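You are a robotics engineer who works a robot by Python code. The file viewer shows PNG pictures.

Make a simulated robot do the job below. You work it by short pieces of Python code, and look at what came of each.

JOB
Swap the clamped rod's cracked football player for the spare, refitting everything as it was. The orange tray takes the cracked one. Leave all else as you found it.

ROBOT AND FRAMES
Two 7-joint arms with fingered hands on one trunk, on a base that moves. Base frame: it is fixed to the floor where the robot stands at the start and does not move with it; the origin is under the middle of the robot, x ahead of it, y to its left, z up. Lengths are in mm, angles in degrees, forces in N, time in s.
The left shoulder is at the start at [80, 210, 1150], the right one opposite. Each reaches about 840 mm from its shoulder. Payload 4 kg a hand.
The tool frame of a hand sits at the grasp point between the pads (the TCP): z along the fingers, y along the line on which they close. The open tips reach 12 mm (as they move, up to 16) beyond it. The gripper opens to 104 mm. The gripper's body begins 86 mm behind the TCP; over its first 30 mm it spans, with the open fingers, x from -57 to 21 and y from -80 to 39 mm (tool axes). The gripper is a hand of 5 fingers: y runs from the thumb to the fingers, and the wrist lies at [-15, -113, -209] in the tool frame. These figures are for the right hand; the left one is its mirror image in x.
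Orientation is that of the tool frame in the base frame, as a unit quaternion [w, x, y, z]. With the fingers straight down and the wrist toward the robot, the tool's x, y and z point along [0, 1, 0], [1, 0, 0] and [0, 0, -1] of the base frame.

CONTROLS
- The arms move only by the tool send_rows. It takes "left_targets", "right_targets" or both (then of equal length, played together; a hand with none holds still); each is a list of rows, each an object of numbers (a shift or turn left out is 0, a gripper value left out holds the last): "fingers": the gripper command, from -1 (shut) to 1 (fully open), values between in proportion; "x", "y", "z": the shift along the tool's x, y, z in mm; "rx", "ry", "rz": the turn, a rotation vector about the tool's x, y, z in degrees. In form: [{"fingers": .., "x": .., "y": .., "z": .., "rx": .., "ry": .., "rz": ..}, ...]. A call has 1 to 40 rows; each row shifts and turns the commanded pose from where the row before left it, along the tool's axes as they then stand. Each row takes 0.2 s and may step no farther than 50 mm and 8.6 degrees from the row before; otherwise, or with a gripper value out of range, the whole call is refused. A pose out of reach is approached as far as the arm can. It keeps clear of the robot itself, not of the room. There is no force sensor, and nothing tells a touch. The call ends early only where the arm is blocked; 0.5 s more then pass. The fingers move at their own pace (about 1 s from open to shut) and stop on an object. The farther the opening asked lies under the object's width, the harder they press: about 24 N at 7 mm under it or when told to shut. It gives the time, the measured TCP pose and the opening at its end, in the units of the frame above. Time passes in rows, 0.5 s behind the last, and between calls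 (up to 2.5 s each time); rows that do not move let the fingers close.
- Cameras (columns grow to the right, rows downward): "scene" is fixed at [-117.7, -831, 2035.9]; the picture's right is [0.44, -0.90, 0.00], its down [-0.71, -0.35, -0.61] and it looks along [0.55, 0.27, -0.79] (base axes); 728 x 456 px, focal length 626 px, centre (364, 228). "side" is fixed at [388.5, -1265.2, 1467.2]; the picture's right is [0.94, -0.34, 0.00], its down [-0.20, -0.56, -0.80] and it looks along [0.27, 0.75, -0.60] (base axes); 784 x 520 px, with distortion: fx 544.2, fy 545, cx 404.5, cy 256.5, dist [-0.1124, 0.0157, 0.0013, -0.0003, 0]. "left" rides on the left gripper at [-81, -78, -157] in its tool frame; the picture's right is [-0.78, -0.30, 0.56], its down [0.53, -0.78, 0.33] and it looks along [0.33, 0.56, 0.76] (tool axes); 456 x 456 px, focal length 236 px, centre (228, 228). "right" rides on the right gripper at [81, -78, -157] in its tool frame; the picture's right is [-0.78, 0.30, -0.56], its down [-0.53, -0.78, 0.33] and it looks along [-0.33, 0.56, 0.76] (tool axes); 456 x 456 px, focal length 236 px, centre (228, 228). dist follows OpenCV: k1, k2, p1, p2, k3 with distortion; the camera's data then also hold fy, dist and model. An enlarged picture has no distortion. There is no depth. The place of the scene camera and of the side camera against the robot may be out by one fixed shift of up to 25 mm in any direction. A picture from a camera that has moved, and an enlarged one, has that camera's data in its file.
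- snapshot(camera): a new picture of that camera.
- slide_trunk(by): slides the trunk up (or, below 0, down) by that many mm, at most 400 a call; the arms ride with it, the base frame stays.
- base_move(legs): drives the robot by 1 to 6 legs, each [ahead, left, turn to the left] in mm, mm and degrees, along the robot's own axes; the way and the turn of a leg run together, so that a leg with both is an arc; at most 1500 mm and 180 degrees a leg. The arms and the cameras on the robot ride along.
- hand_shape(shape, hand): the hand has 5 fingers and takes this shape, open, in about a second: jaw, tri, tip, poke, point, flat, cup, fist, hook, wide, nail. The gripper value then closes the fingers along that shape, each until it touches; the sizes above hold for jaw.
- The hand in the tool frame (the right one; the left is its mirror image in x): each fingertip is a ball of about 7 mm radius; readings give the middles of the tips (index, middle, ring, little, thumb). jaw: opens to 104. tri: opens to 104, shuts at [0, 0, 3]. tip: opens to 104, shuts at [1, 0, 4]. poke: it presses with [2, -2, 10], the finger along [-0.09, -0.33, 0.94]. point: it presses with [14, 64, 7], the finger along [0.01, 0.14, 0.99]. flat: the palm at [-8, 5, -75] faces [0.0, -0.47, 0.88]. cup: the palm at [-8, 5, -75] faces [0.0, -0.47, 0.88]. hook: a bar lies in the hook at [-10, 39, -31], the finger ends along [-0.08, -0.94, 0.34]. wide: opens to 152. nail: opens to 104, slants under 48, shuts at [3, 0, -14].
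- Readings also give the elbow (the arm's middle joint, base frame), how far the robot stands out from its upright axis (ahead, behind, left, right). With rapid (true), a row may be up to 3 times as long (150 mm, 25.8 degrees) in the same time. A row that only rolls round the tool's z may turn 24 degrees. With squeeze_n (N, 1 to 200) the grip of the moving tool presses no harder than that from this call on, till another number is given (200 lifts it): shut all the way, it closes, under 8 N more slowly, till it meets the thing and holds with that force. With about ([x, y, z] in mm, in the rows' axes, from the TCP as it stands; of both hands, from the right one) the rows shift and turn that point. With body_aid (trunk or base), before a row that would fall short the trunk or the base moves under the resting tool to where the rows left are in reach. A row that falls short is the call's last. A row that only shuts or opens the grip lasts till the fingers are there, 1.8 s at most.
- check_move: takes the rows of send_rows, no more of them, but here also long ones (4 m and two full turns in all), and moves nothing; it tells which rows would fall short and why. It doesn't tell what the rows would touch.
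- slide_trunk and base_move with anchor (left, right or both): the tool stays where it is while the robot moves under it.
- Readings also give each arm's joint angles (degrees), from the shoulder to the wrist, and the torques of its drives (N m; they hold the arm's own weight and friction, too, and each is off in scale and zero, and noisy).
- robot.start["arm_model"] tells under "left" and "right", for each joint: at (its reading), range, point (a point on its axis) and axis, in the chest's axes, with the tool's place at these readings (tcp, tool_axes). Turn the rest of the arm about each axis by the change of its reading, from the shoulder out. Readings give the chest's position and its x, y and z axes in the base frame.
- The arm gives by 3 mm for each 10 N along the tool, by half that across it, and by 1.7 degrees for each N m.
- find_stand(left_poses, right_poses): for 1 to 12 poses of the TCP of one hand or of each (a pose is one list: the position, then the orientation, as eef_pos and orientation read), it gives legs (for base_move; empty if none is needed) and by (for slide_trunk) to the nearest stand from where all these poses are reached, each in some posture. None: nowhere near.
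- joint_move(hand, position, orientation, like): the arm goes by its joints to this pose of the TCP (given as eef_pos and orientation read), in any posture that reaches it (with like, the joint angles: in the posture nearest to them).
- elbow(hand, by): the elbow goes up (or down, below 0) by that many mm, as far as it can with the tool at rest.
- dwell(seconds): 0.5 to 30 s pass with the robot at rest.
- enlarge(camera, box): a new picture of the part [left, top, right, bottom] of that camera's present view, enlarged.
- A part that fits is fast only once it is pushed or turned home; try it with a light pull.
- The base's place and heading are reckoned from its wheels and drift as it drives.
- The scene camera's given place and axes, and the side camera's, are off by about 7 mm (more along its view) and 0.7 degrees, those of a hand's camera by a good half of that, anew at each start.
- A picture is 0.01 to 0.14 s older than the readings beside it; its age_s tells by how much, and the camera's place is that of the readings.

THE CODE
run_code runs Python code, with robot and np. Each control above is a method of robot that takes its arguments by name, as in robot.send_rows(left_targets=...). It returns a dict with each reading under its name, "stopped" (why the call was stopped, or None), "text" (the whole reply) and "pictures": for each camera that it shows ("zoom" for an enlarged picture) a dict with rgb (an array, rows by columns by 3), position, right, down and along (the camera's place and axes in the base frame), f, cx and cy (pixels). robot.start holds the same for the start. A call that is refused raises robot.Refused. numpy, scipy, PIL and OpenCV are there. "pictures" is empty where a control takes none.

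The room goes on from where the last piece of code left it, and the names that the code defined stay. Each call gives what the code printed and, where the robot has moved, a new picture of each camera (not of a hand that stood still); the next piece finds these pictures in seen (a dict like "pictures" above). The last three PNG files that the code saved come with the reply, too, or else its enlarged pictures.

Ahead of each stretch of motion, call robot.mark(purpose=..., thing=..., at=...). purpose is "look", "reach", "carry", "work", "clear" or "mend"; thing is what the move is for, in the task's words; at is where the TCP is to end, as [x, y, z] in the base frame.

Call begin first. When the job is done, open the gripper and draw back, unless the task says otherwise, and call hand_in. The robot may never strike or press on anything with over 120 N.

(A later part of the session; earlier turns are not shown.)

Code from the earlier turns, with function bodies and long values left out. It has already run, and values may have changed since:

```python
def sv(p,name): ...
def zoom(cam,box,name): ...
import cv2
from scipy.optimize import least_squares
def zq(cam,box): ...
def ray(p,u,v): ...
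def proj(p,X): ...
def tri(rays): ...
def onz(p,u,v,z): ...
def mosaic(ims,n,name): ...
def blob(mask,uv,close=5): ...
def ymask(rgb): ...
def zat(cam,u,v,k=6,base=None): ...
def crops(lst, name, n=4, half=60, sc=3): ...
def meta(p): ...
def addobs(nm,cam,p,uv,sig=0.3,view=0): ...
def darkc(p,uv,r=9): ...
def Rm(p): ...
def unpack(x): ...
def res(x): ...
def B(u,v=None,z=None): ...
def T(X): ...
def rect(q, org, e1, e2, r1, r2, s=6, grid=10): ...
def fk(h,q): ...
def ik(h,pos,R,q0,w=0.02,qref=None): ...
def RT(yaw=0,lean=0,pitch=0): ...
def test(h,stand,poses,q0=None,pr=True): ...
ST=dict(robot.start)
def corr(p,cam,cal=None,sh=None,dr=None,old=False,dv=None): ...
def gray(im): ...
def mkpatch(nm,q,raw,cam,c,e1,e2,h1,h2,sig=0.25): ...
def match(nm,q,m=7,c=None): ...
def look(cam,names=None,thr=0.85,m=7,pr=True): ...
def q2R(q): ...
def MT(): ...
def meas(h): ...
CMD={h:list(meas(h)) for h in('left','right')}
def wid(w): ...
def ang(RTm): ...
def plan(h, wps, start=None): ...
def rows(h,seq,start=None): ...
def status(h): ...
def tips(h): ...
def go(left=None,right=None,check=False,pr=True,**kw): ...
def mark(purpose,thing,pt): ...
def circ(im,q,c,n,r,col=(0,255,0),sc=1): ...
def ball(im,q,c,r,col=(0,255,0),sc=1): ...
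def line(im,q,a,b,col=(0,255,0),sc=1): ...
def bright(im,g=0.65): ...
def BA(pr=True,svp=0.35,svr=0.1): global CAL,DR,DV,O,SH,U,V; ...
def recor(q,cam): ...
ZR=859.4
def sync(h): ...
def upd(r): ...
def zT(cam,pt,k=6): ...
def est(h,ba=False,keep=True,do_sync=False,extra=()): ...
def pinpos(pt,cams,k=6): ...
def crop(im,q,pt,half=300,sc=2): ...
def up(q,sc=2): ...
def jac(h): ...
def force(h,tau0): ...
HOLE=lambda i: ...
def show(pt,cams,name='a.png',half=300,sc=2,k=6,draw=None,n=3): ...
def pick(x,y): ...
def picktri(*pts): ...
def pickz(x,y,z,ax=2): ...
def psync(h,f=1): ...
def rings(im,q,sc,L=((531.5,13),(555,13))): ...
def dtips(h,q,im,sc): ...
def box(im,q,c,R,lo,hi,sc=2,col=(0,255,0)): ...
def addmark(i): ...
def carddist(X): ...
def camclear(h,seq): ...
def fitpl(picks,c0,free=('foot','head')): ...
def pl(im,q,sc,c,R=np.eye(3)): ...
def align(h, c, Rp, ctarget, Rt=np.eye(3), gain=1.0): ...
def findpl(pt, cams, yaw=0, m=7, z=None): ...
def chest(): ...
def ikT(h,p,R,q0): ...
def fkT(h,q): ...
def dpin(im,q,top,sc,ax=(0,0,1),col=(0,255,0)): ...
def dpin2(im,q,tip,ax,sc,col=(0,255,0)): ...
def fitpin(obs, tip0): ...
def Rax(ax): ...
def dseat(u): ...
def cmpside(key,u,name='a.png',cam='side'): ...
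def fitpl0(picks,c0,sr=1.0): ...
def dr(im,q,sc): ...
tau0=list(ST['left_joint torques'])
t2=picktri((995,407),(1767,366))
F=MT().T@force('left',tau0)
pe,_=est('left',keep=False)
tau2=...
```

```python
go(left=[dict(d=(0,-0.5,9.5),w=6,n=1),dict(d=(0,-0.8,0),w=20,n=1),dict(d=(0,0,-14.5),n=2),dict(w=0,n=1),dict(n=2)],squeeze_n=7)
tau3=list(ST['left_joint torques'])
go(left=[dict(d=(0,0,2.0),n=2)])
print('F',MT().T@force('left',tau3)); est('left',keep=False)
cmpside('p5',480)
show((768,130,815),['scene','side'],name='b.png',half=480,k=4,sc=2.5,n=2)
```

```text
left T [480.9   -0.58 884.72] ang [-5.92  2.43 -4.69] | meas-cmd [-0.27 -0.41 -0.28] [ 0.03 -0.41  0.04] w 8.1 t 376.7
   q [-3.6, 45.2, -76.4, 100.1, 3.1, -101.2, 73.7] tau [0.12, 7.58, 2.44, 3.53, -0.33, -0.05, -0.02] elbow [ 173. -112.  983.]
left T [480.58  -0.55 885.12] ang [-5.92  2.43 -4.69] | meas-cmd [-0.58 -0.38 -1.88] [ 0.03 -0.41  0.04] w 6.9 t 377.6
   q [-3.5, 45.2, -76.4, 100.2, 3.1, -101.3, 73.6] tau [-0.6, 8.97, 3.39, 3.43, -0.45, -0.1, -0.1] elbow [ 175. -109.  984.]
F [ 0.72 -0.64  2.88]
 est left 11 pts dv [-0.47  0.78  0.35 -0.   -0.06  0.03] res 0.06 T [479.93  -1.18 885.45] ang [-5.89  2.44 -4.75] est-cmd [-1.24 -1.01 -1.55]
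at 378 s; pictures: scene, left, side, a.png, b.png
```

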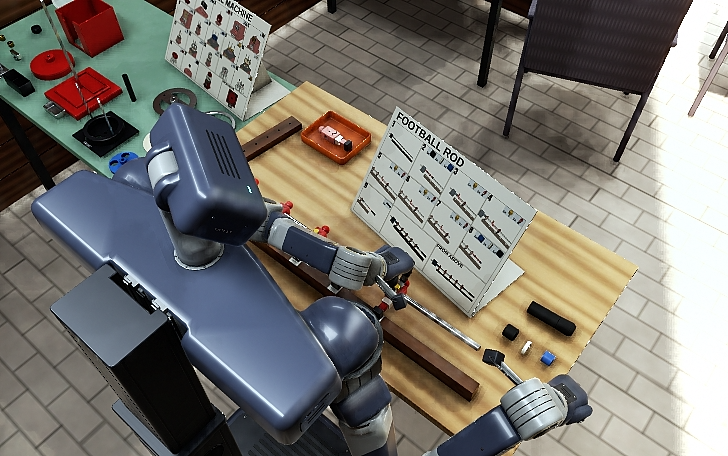

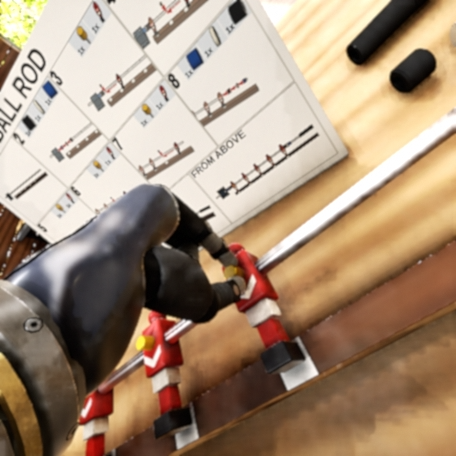

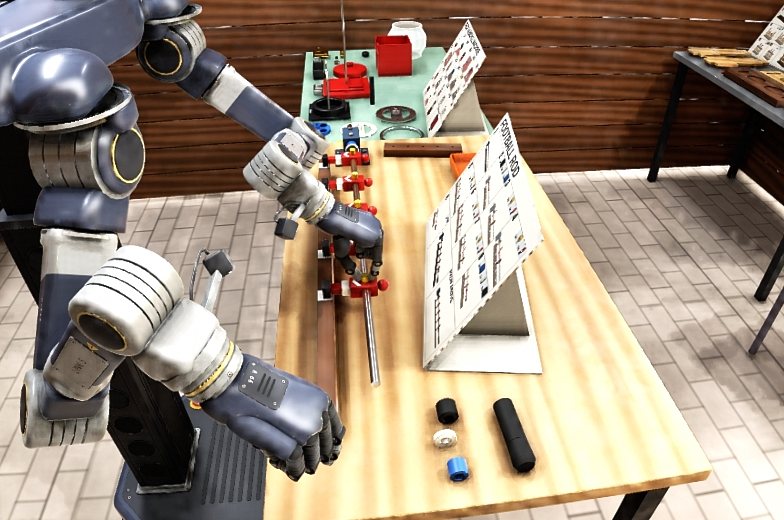

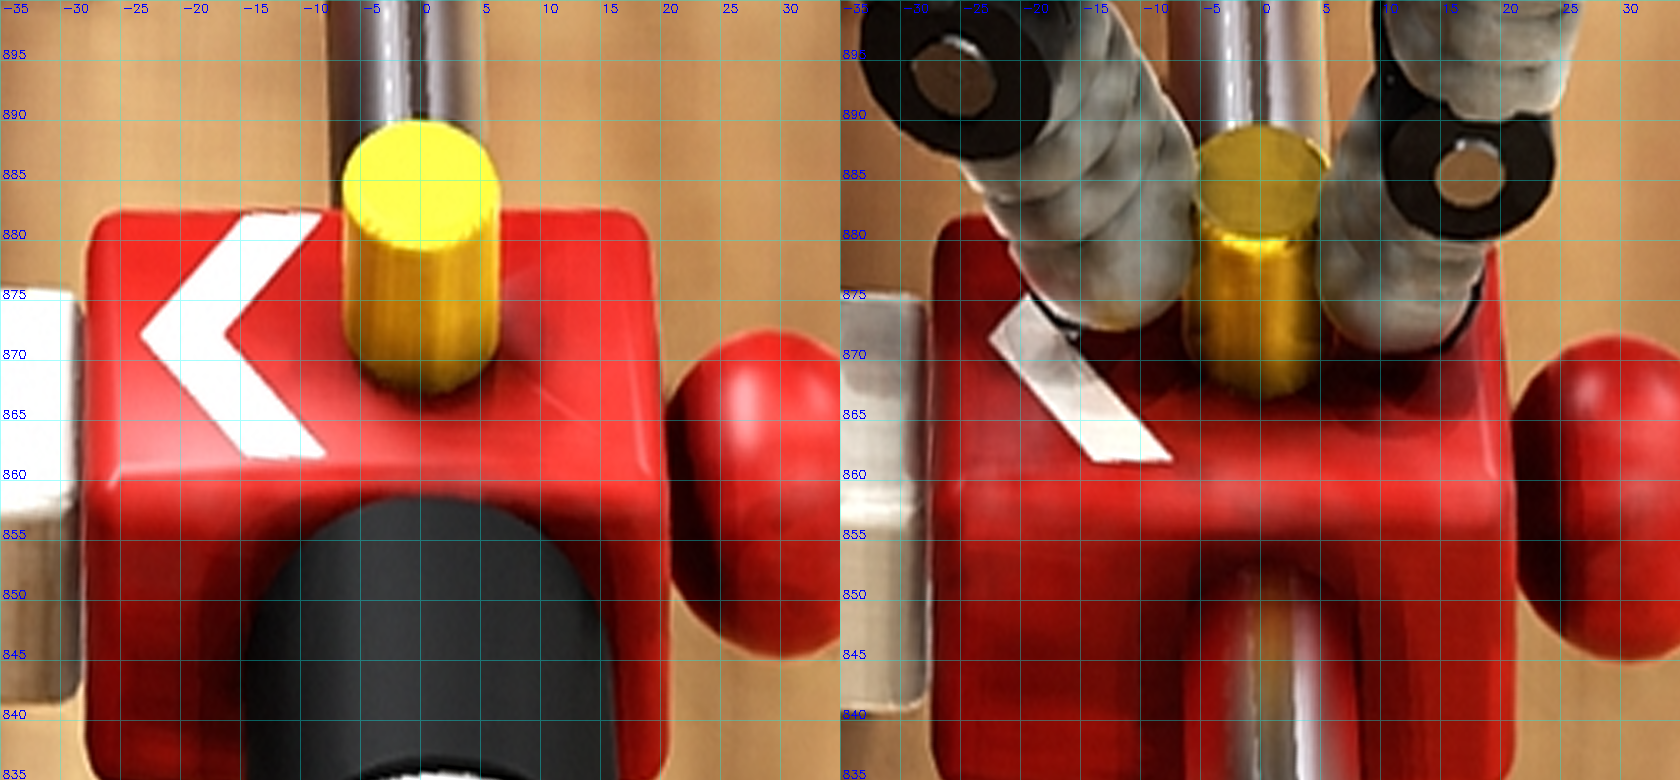

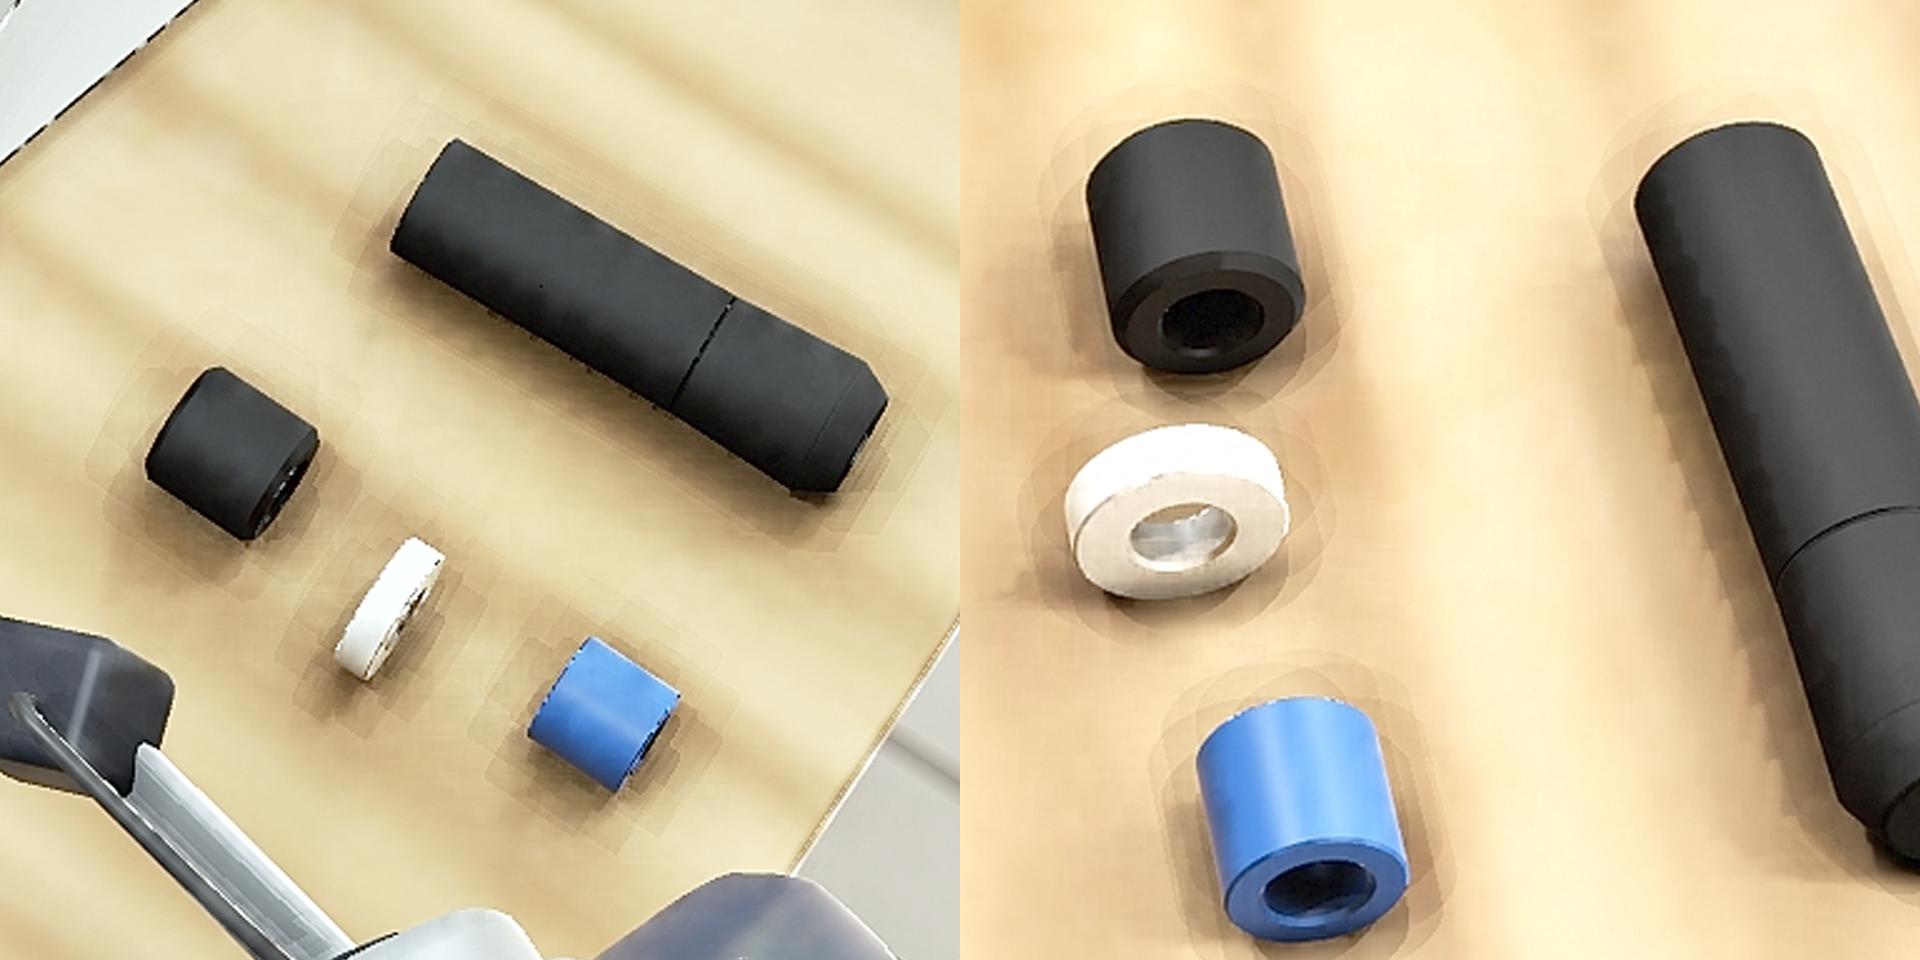

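```python
from scipy.ndimage import map_coordinates
PROF={'bumper':[(-13.75,12.5),(-11.75,14.5),(11.75,14.5),(13.75,12.5)],'washer':[(-4,15.3),(4,15.3)],'sleeve':[(-11.5,12.8),(11.5,12.8)],
      'handle':[(-54,14.5),(-53,15),(46,15),(54,9)]}
def axis(yaw,pit): 
    y,p=np.radians([yaw,pit]); return np.array([np.cos(y)*np.cos(p),np.sin(y)*np.cos(p),np.sin(p)])
def cylpts(nm,c,ax,dr=0,dl=0,n=72):
    a=np.cross(ax,[0,0,1.]);a/=np.linalg.norm(a);b=np.cross(ax,a); t=np.linspace(0,2*np.pi,n,endpoint=False)[:,None]
    return np.concatenate([np.array(c)+ax*(s+np.sign(s)*dl)+(r+dr)*(np.cos(t)*a+np.sin(t)*b) for s,r in PROF[nm]])
def dcyl(im,q,sc,nm,c,ax=(1,0,0),col=(0,255,0),bore=8,dr=0,dl=0):
    ax=np.array(ax,float); uv=proj(q,B(cylpts(nm,c,ax,dr,dl))); h=cv2.convexHull(((uv*sc-0.5)*16).astype(np.int32))
    cv2.polylines(im,[h],True,col,1,cv2.LINE_AA,4)
    s=PROF[nm][-1] if (T(q['position'])-c)@ax>0 else PROF[nm][0]
    for r in (bore,s[1]): circ(im,q,np.array(c)+ax*s[0],ax,r,(255,255,0),sc)
def score(nm,rgb):
    f=rgb.astype(np.float32)
    if nm in('bumper','handle'): return -f.mean(2)
    if nm=='washer': return f[...,2]
    return f[...,2]-f[...,0]
def fitcyl(nm,c0,cams,yaw=0,pit=0,zfix=None,free_size=False,k=5,thr=12,its=(3,1.5,0.8),qs=None,ok=None):
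    qs=qs or [zT(c,c0,k if c in('scene','side') else 3) for c in cams]; S=[cv2.GaussianBlur(score(nm,q['rgb']),(0,0),0.8) for q in qs]
    x=np.array(list(c0)+[yaw,pit,0,0],float)
    for rng in its:
        E=[]
        for q,s in zip(qs,S):
            uv=proj(q,B(cylpts(nm,x[:3],axis(*x[3:5]),*x[5:]))); ppm=q['f']/((B(x[:3])-q['position'])@q['along'])
            h=cv2.convexHull(uv.astype(np.float32))[:,0]; L=np.r_[0,np.cumsum(np.linalg.norm(np.diff(np.r_[h,h[:1]],axis=0),axis=1))]
            tt=np.linspace(0,L[-1],100,endpoint=False); f=lambda t:np.c_[np.interp(t%L[-1],L,np.r_[h[:,0],h[0,0]]),np.interp(t%L[-1],L,np.r_[h[:,1],h[0,1]])]
            pts=f(tt); tg=f(tt+1.5)-f(tt-1.5); nn=np.c_[tg[:,1],-tg[:,0]]; nn/=np.linalg.norm(nn,axis=1)[:,None]; nn*=np.sign(((pts-h.mean(0))*nn).sum(1))[:,None]
            dd=np.arange(-rng*ppm,rng*ppm+.01,0.25); e=[]
            for p_,n_ in zip(pts,nn):
                xy=p_+dd[:,None]*n_-0.5
                if xy.min()<1 or xy[:,0].max()>s.shape[1]-2 or xy[:,1].max()>s.shape[0]-2: continue
                g=-np.gradient(map_coordinates(s,[xy[:,1],xy[:,0]],order=1),0.25); i=g.argmax()
                if g[i]>thr and 1<i<len(dd)-2: e.append((p_+dd[i]*n_,n_))
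            E.append((np.array([a for a,b in e]).reshape(-1,2),np.array([b for a,b in e]).reshape(-1,2),ppm))
        def r(x):
            out=[]
            for q,(pp,nn,ppm) in zip(qs,E):
                uv=proj(q,B(cylpts(nm,x[:3],axis(*x[3:5]),*x[5:]))); out+=list(((nn@uv.T).max(1)-(pp*nn).sum(1))/ppm)
            out+=[(x[3]-yaw)*0.05,(x[4]-pit)*(0.05 if zfix is None else 3),x[5]*(0.1 if free_size else 20),x[6]*(0.1 if free_size else 20)]
            if zfix is not None: out.append((x[2]-zfix-x[5])*0.5)
            return np.array(out)
        s_=least_squares(r,x,loss='cauchy',f_scale=0.3,diff_step=None,x_scale=1.0); x=s_.x
    print(nm,'c',x[:3],'yaw,pitch',x[3:5],'dr,dl',x[5:],'n',[len(e[0]) for e in E],'med res %.2f'%np.median(np.abs(s_.fun)))
    return x
RX={}
RX['bumper']=fitcyl('bumper',(721,101.5,814),['scene','side'],zfix=814.3,free_size=True)
RX['washer']=fitcyl('washer',(767.7,90.3,814.5),['scene','side'],zfix=815.1,free_size=True,thr=5)
RX['sleeve']=fitcyl('sleeve',(816.5,99.3,812.7),['scene','side'],zfix=812.6,free_size=True)
RX['handle']=fitcyl('handle',(774,188.5,815),['scene','side'],yaw=2,zfix=814.8,free_size=True,k=3)
def dall(im,q,sc):
    for nm,x in RX.items(): dcyl(im,q,sc,nm,x[:3],axis(*x[3:5]),dr=x[5],dl=x[6])
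show((772,135,815),['scene','side'],name='b.png',half=480,k=3.4,sc=2.2,n=2,draw=dall)
```

```text
bumper c [722.09 101.79 813.56] yaw,pitch [ 0.01 -0.01] dr,dl [0.45 0.25] n [100, 86] med res 0.04
washer c [768.38  90.54 814.64] yaw,pitch [0.09 0.01] dr,dl [ 0.54 -0.17] n [96, 100] med res 0.11
sleeve c [816.62  99.57 811.78] yaw,pitch [-0.04  0.05] dr,dl [-0.09 -0.66] n [90, 100] med res 0.07
handle c [774.5  188.42 814.43] yaw,pitch [2.54 0.01] dr,dl [-0.21  0.03] n [71, 67] med res 0.11
at 378 s; pictures: b.png
```

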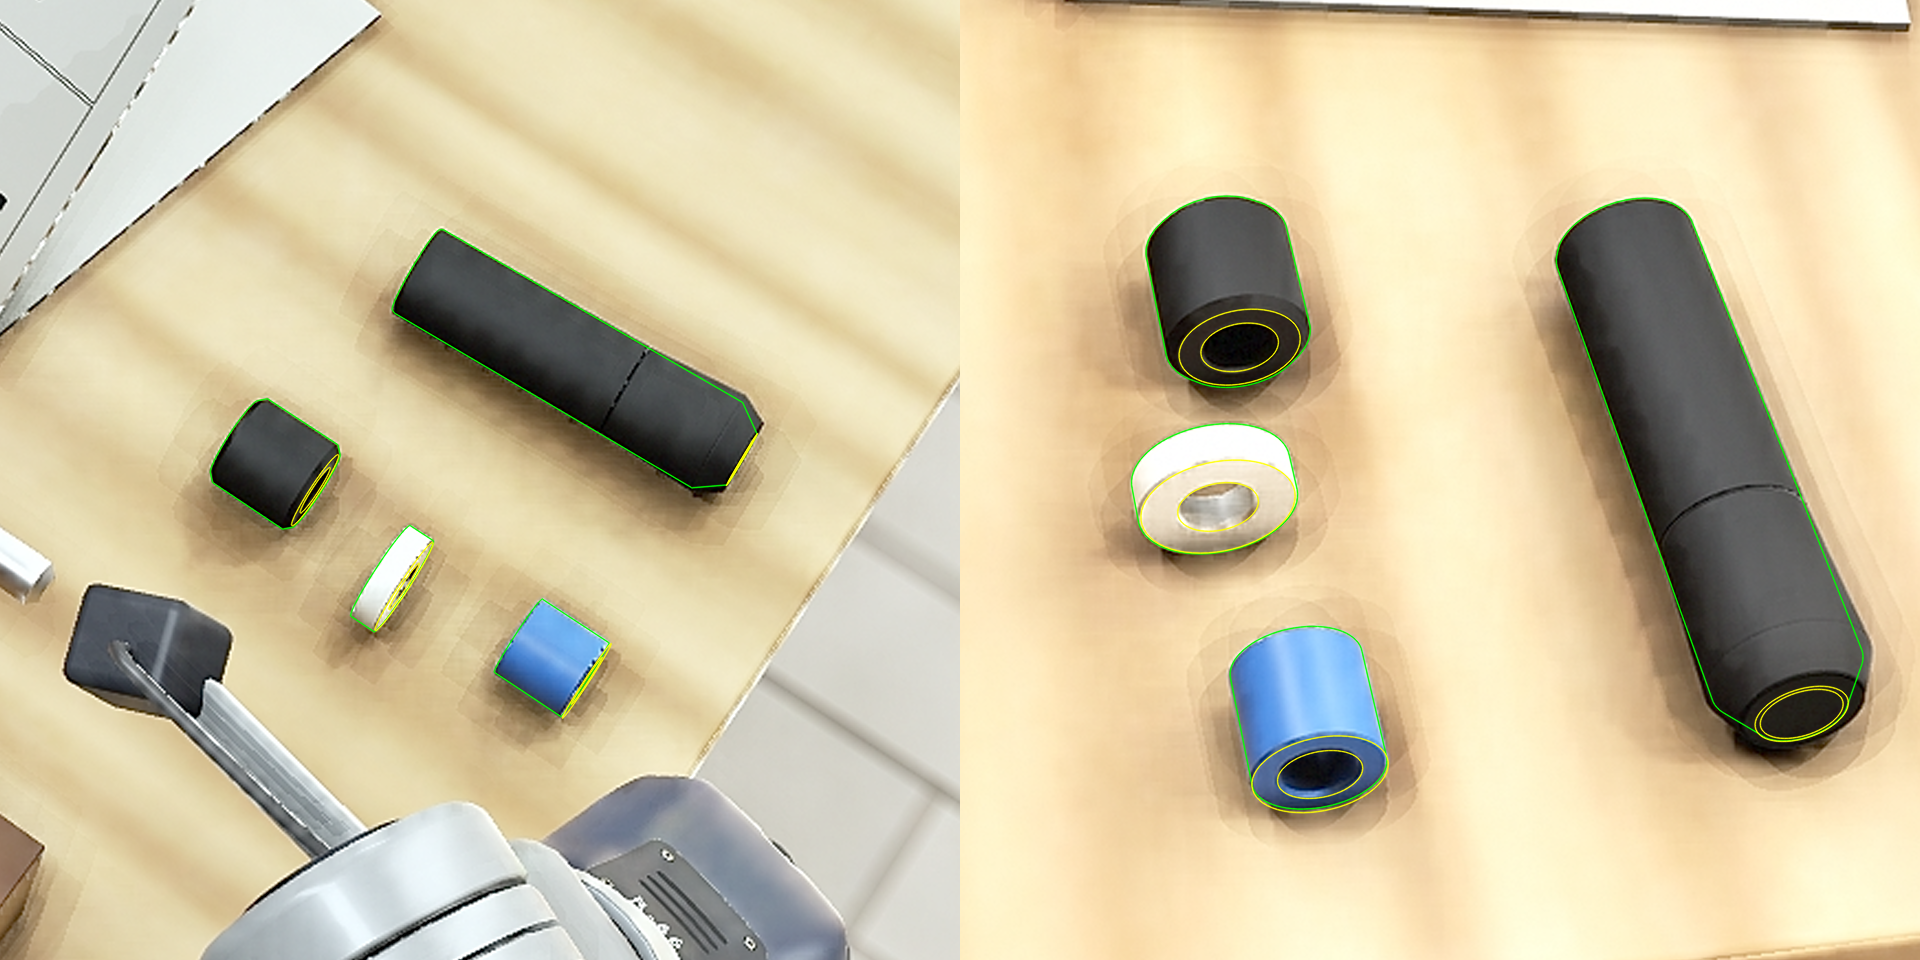

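```python
PROF['bumper']=[(-14,13),(-12,14.95),(12,14.95),(14,13)]; PROF['washer']=[(-3.85,15.85),(3.85,15.85)]; PROF['sleeve']=[(-10.85,12.7),(10.85,12.7)]
PROF['handle']=[(-54,14.3),(-53.3,14.8),(15,14.8),(38,15.4),(47,15.9),(54.3,11)]
mark('clear','pin for the fifth player',(60,50,985))
wl=[dict(d=(0,0,-1.2),w=12,n=1),dict(w=22,n=1),dict(d=(0,0,24),n=1),dict(p=(455,0,935),R=RT(-4),w=40,n=2),dict(p=(60,50,985),R=RT(0),w=60,e='o')]
print(camclear('left',plan('left',wl)))
go(left=wl,check=True)
go(left=wl)
b=RX['bumper'][:3]
mark('reach','black bumper',b+[0,0,4])
wr=[dict(p=(740,85,895),R=RT(0),w=46,e='i'),dict(p=(b[0],b[1],868),n=2),dict(p=(b[0],b[1],845),n=2)]
print(camclear('right',plan('right',wr)))
go(right=wr,check=True)
```

```text
[114. 114. 126. 131. 136. 140. 144. 148. 151. 155. 159. 163. 174. 190. 211. 223.]
16 rows every row is in reach
left fingertips at the last pose, as now bent (base frame): [[734.0, -175.0, 978.0], [723.0, -163.0, 1040.0], [724.0, -145.0, 1047.0], [726.0, -134.0, 1052.0], [711.0, -168.0, 980.0]]
left T [ 56.69  50.61 982.62] ang [-0.43 -0.41  0.03] | meas-cmd [-3.31  0.61 -2.38] [-0.03 -0.41 -0.43] w 59.7 t 382.7
   q [72.8, 46.5, -55.4, 114.4, 45.3, -94.7, 9.9] tau [0.56, 8.34, 3.03, 2.96, -0.21, 0.72, 0.0] elbow [ -25. -272.  987.]
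[296. 259. 222. 186. 150. 115.  81.  67.  54.  53.  53.]
11 rows every row is in reach
right fingertips at the last pose, as now bent (base frame): [[653.0, -835.0, 842.0], [619.0, -837.0, 893.0], [612.0, -852.0, 902.0], [608.0, -864.0, 908.0], [595.0, -823.0, 843.0]]
at 383 s; pictures: scene, left, side
```

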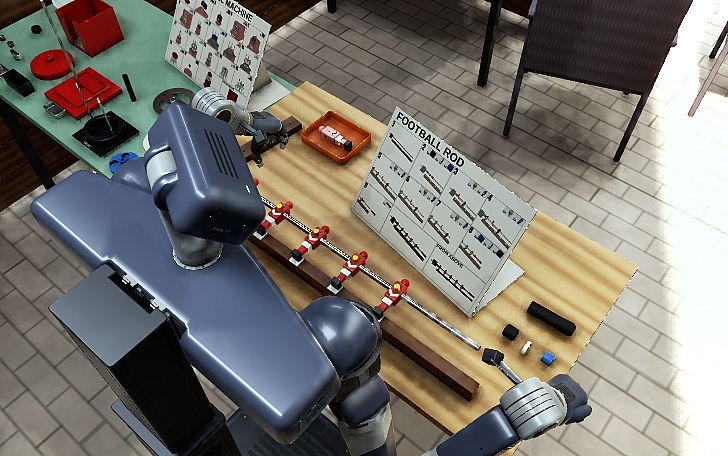

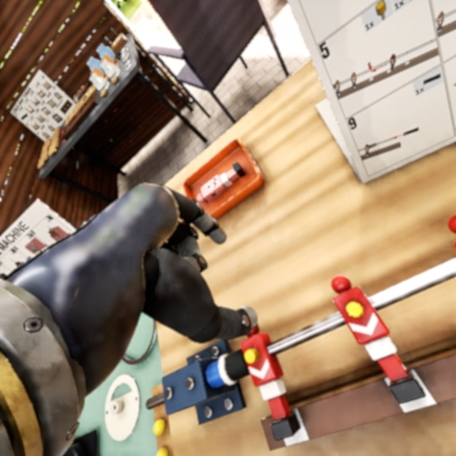

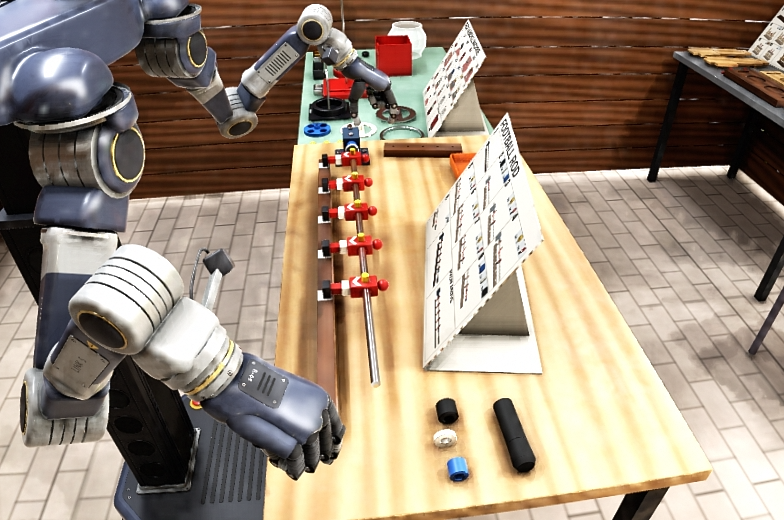

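```python
go(right=wr,squeeze_n=12)
est('right',keep=False)
print(np.array(ST['right_fingertips']))
x=fitcyl('bumper',b,['scene','side','right'],zfix=813.6,its=(1.5,0.8))
show(b+[0,0,12],['scene','side','right'],name='a.png',half=330,k=5,sc=2,draw=lambda im,q,sc:(dtips('right',q,im,sc),dcyl(im,q,sc,'bumper',b)))
```

```text
right T [721.85 102.33 844.12] ang [-0.1   0.14  0.18] | meas-cmd [-0.24  0.54 -0.88] [-0.18  0.14 -0.1 ] w 45.5 t 385.3
   q [68.6, 29.4, -60.3, 97.1, 28.2, -73.5, -1.7] tau [0.72, 6.43, 2.01, 8.85, -0.01, 0.65, -0.32] elbow [ 736. -289.  932.]
 est right 2 pts dv [-1.68  0.13  0.19 -0.01  0.01  0.06] res 0.13 T [722.13 100.69 844.31] ang [-0.04  0.13  0.18] est-cmd [ 0.04 -1.11 -0.69]
[[  0.4  29.5   3.6]
 [ -8.8  -4.6 -47.1]
 [-25.3  -6.7 -55.7]
 [-36.8  -8.  -62.3]
 [  0.4 -30.1   3.2]]
bumper c [722.11 101.87 813.62] yaw,pitch [-0.09  0.11] dr,dl [-0.01 -0.02] n [21, 74, 90] med res 0.09
at 385 s; pictures: scene, right, side, a.png
```

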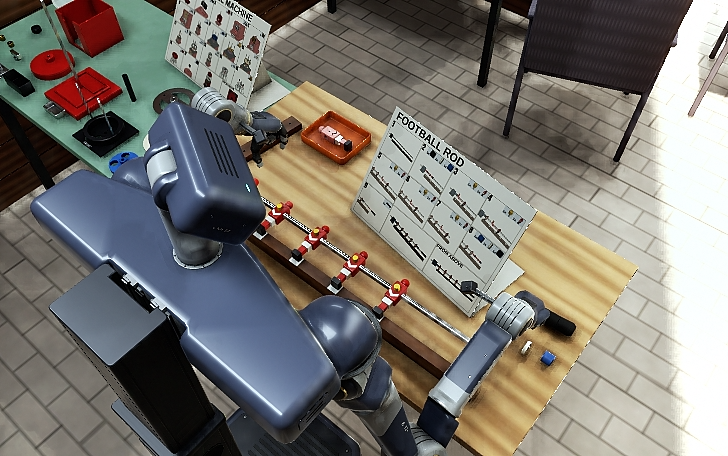

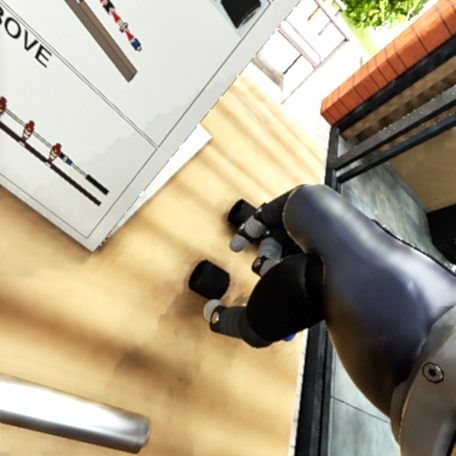

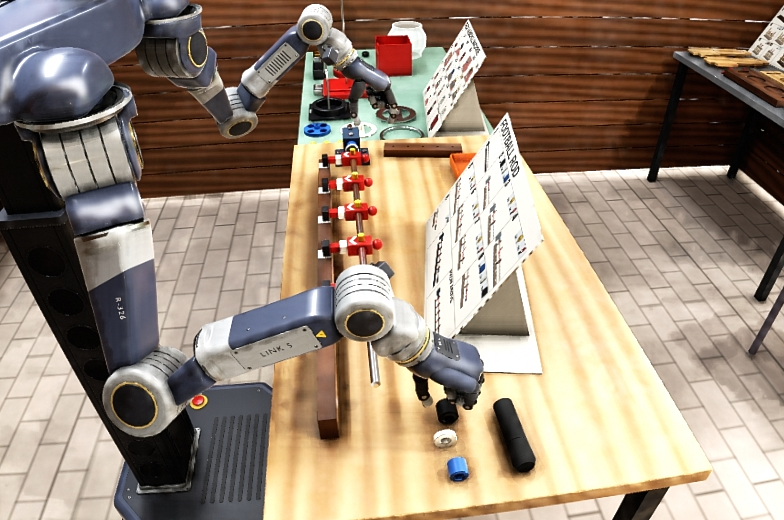

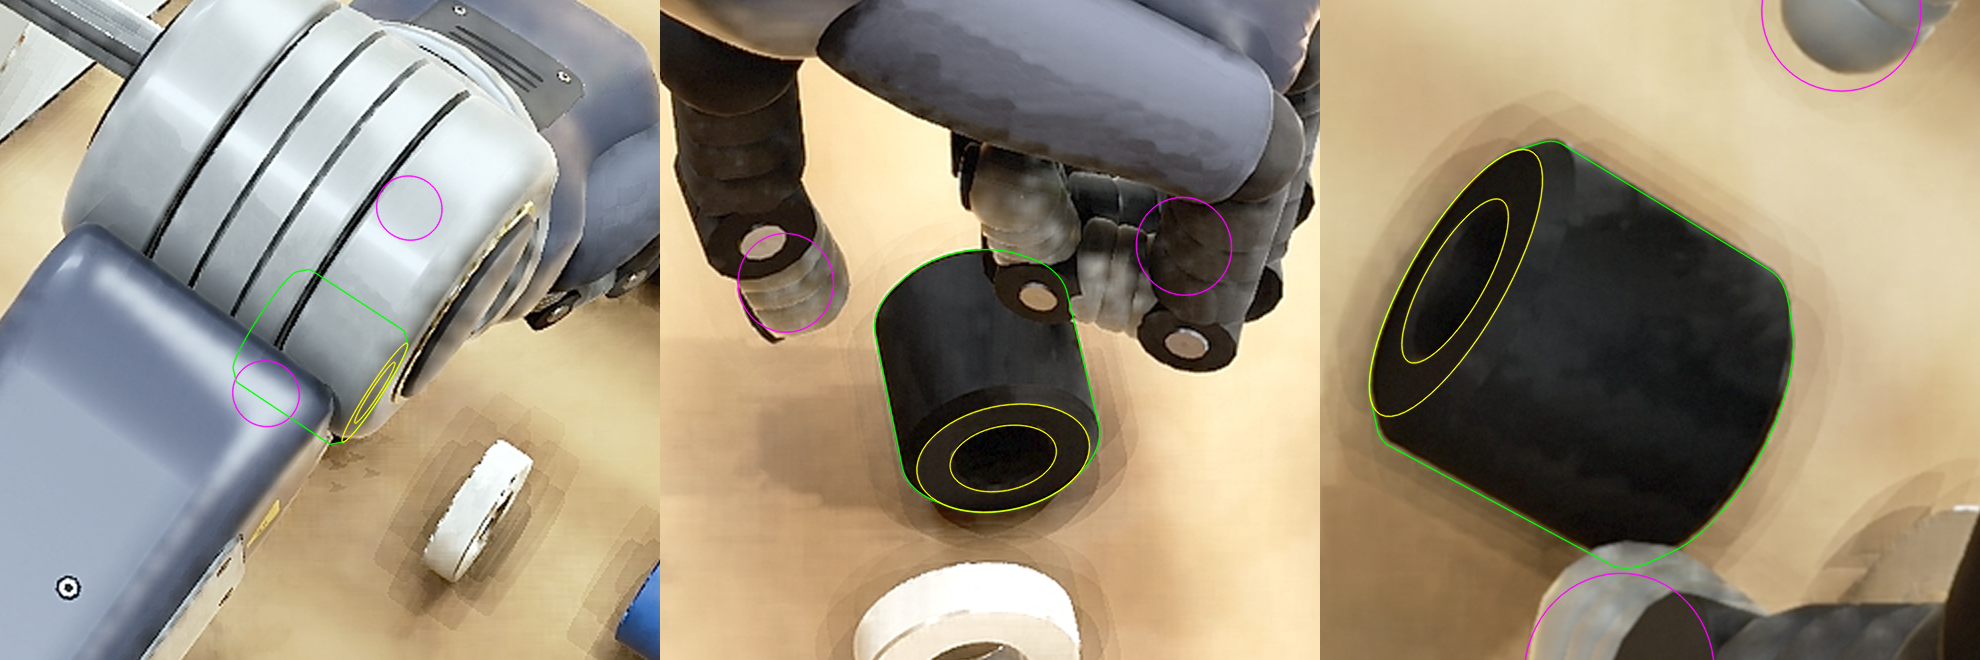

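```python
go(right=[dict(d=(0.5,1.0,-27),w=40,n=4,e='o'),dict(w=0,n=1),dict(n=3)],squeeze_n=12)
pe,_=est('right',keep=False)
print(np.array(ST['right_fingertips']))
x=fitcyl('bumper',b,['side','right'],its=(2,1,0.8)); print('TCP-c',pe-x[:3])
show(b+[0,0,5],['scene','side','right'],name='a.png',half=330,k=5,sc=2,draw=lambda im,q,sc:(dtips('right',q,im,sc),dcyl(im,q,sc,'bumper',x[:3],axis(*x[3:5]))))
```

```text
right T [722.43 102.05 819.42] ang [-0.1   0.07  0.09] | meas-cmd [-0.16 -0.74  1.42] [-0.09  0.07 -0.1 ] w 24.4 t 388.4
   q [70.4, 27.2, -62.6, 94.3, 27.2, -69.2, -3.4] tau [0.35, 6.37, 2.19, 8.65, 0.01, 0.61, -0.27] elbow [ 729. -298.  928.]
 est right 1 pts dv [-0.24 -0.12 -0.15 -0.01 -0.    0.01] res 0.02 T [722.6  101.85 819.26] ang [-0.09  0.06  0.09] est-cmd [ 0.01 -0.94  1.26]
[[  0.6  18.4   3.5]
 [ -9.   -4.2 -57.2]
 [-25.4  -6.1 -63.7]
 [-37.2  -5.8 -69.4]
 [ -0.2 -21.1   3. ]]
bumper c [722.17 101.59 813.72] yaw,pitch [-0.84  1.4 ] dr,dl [-0. -0.] n [28, 77] med res 0.06
TCP-c [0.43 0.26 5.54]
at 388 s; pictures: scene, right, side, a.png
```

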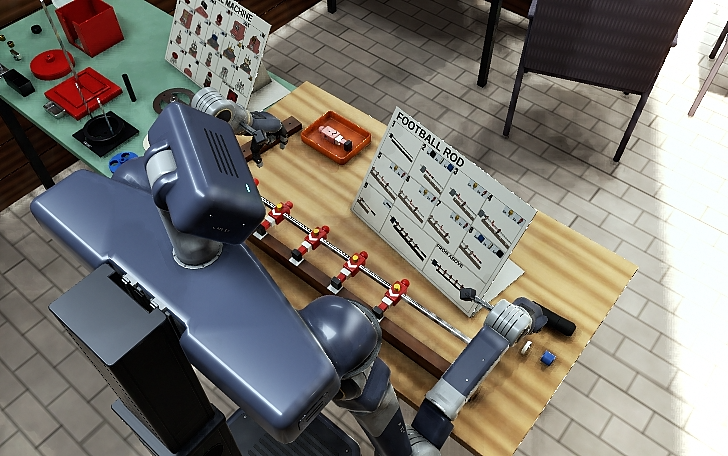

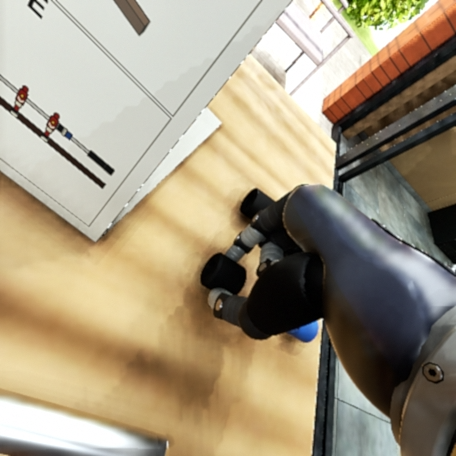

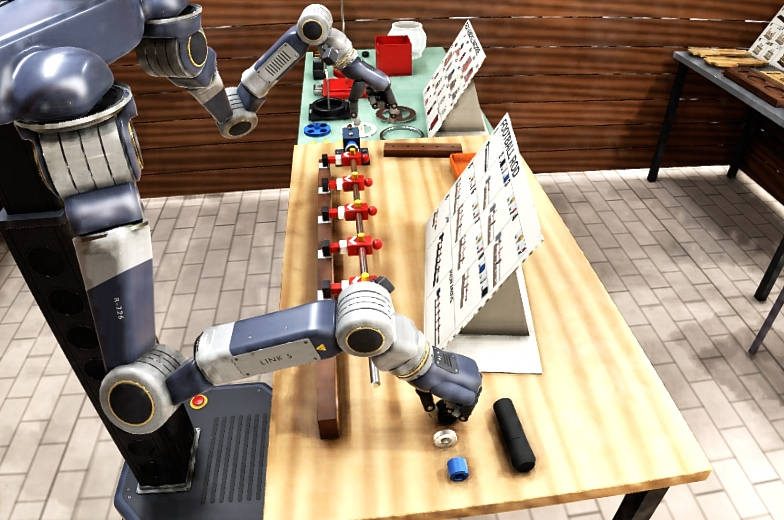

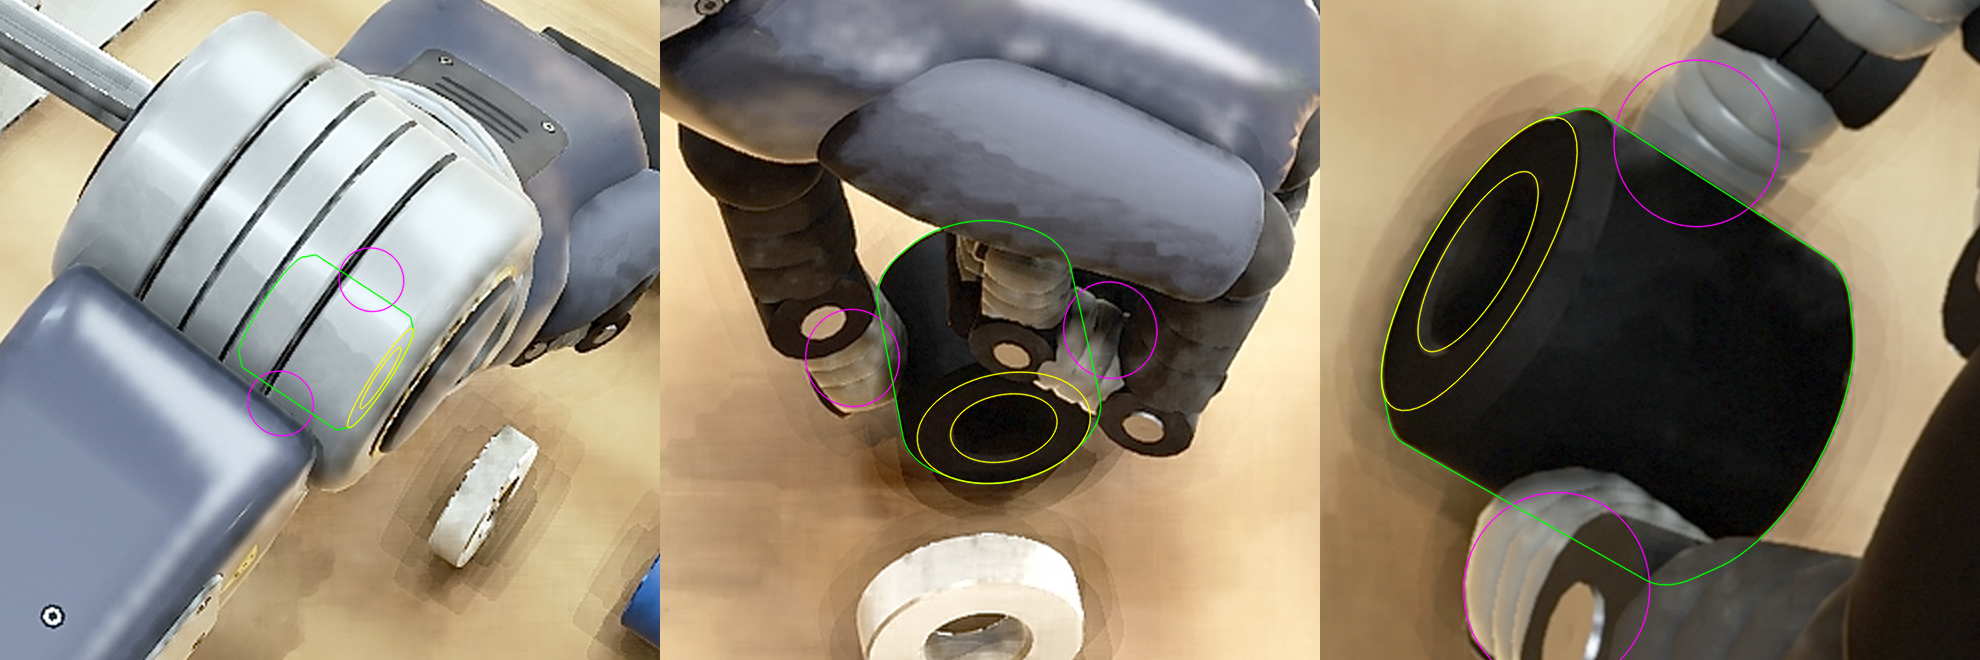

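```python
offR=np.array([0.4,0.3,5.3])
mark('carry','black bumper',np.array([509.3,0.1,859.2])+offR)
wr=[dict(d=(0,0,12),n=2),dict(p=(724,85,855),n=1),dict(p=(725,30,868),n=2),dict(p=(723,0.9,864),n=2,e='o')]
go(right=wr)
pe,_=est('right',keep=False); cg=pe-offR
x=fitcyl('bumper',cg,['side','right'],its=(2,1,0.8)); print('TCP-c',pe-x[:3])
def drod(im,q,sc):
    circ(im,q,(699.5,0.1,ZR),(1,0,0),4,(255,0,255),sc); circ(im,q,(695,0.1,ZR),(1,0,0),7,(255,0,255),sc)
show((712,0,862),['scene','side','right'],name='a.png',half=330,k=4,sc=2,draw=lambda im,q,sc:(drod(im,q,sc),dcyl(im,q,sc,'bumper',x[:3],axis(*x[3:5]))))
```

```text
right T [721.6    1.4  865.52] ang [-0.1   0.07  0.09] | meas-cmd [-1.4   0.5   1.52] [-0.09  0.07 -0.1 ] w 24.2 t 390.4
   q [90.4, 9.6, -62.2, 117.2, 23.8, -86.7, -19.8] tau [-0.35, 2.43, 0.86, 8.44, 0.36, 0.56, -0.25] elbow [ 641. -339.  903.]
 est right 1 pts dv [ 0.07 -0.89  0.12 -0.01 -0.01 -0.04] res 0.05 T [722.44   1.65 865.64] ang [-0.15  0.06  0.08] est-cmd [-0.56  0.75  1.64]
bumper c [721.47   1.35 858.84] yaw,pitch [-1.01  2.2 ] dr,dl [-0.01 -0.01] n [42, 79] med res 0.08
TCP-c [0.97 0.31 6.79]
at 390 s; pictures: scene, right, side, a.png
```

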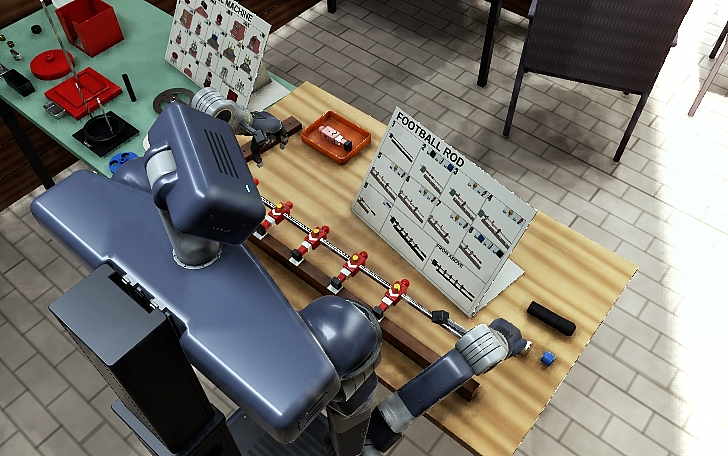

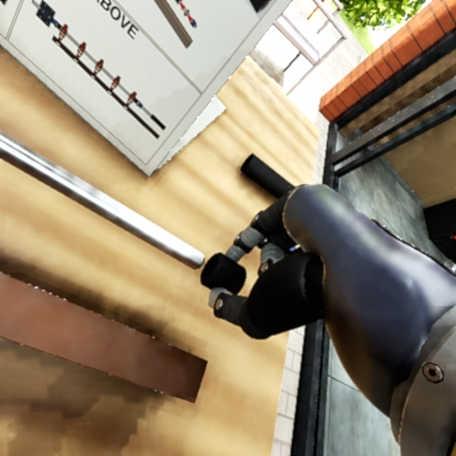

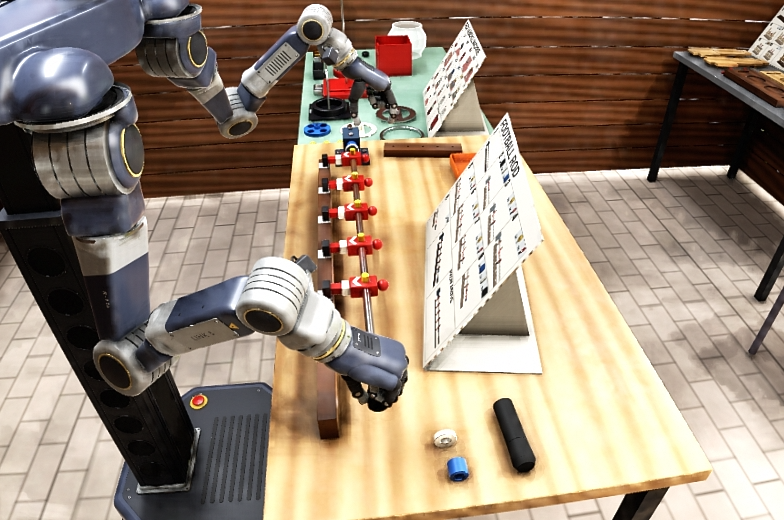

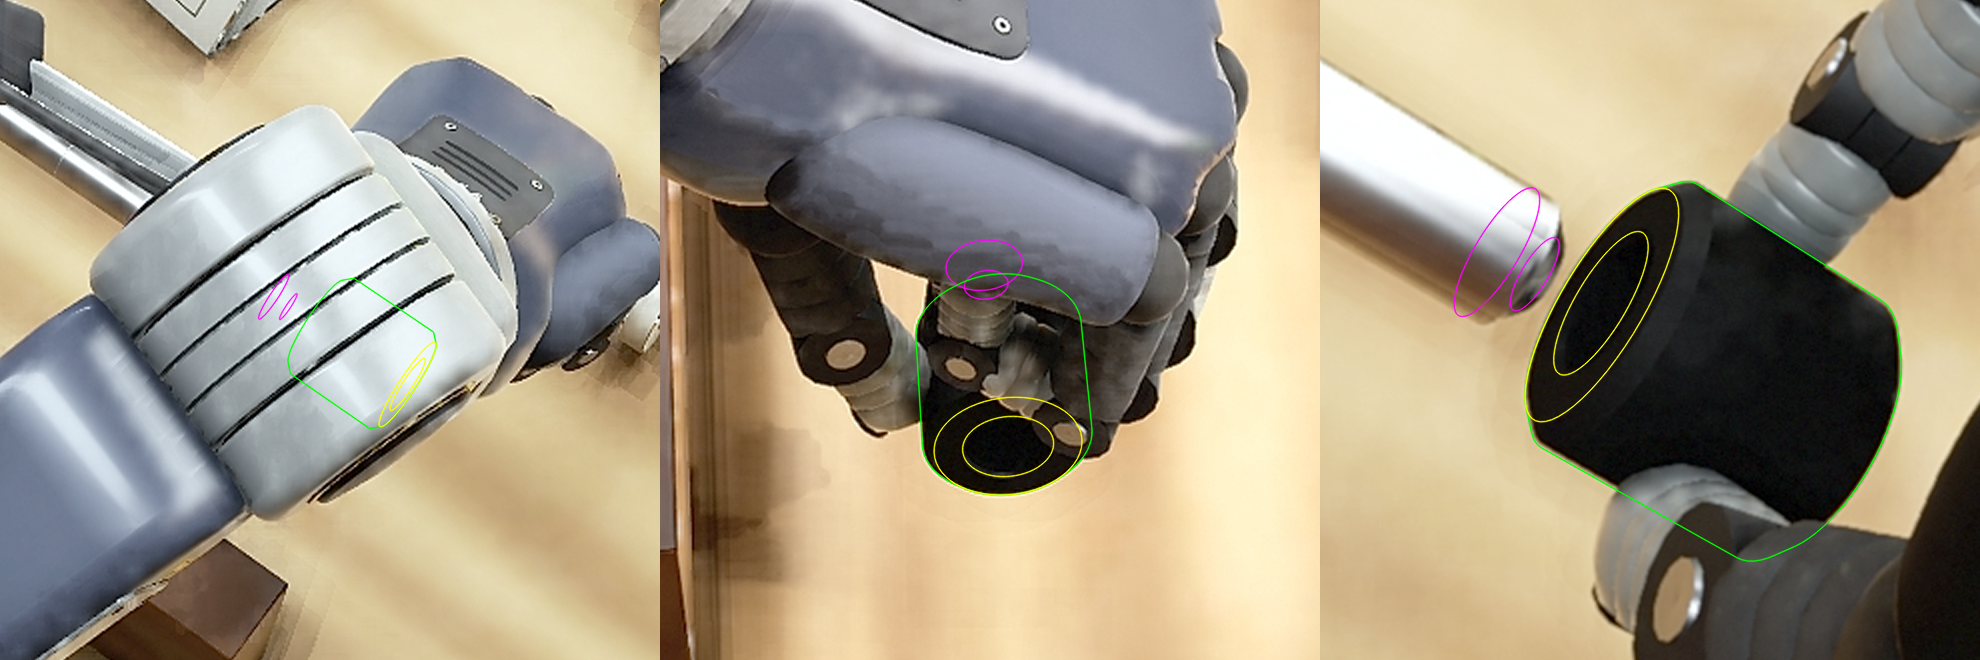

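```python
tau0=list(ST['right_joint torques'])
go(right=[dict(d=(-5,-1.3,0.3),n=2),dict(d=(-12,0,0),n=4),dict(d=(-22,0,0),n=4)])
F=MT().T@force('right',tau0); print('F',F,T(CMD['right'][0]))
pe,_=est('right',keep=False); cg=pe-offR
x=fitcyl('bumper',cg,['side','right'],its=(2,1,0.8)); print('TCP-c',pe-x[:3])
wr=[dict(p=(530,-0.4,864.3),v=24,e='i'),dict(p=(514,-0.4,864.3),n=2,e='o')]
go(right=wr,check=True)
show(cg,['scene','side','right'],name='a.png',half=330,k=4,sc=2,draw=lambda im,q,sc:(drod(im,q,sc),dcyl(im,q,sc,'bumper',x[:3],axis(*x[3:5]))))
```

```text
right T [685.01  -0.15 865.62] ang [-0.1  0.  -0. ] | meas-cmd [1.01 0.25 1.32] [ 0.   0.  -0.1] w 24.3 t 392.8
   q [88.7, 1.8, -64.5, 121.2, 15.6, -87.2, -19.5] tau [-0.64, -0.68, -0.03, 8.33, 0.55, 0.01, -0.23] elbow [ 602. -338.  900.]
F [ 1.72 -2.37 -1.97] [684.   -0.4 864.3]
 est right 5 pts dv [-0.93 -0.08 -0.77 -0.    0.05  0.02] res 0.03 T [685.31  -1.05 864.88] ang [-0.08 -0.01  0.05] est-cmd [ 1.31 -0.65  0.58]
bumper c [684.06  -0.36 858.99] yaw,pitch [-0.29  1.18] dr,dl [-0.11 -0.01] n [47, 70] med res 0.07
TCP-c [ 1.24 -0.69  5.88]
9 rows every row is in reach
right fingertips at the last pose, as now bent (base frame): [[589.0, -606.0, 861.0], [567.0, -612.0, 923.0], [562.0, -627.0, 930.0], [557.0, -638.0, 935.0], [552.0, -599.0, 862.0]]
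at 393 s; pictures: scene, right, side, a.png
```

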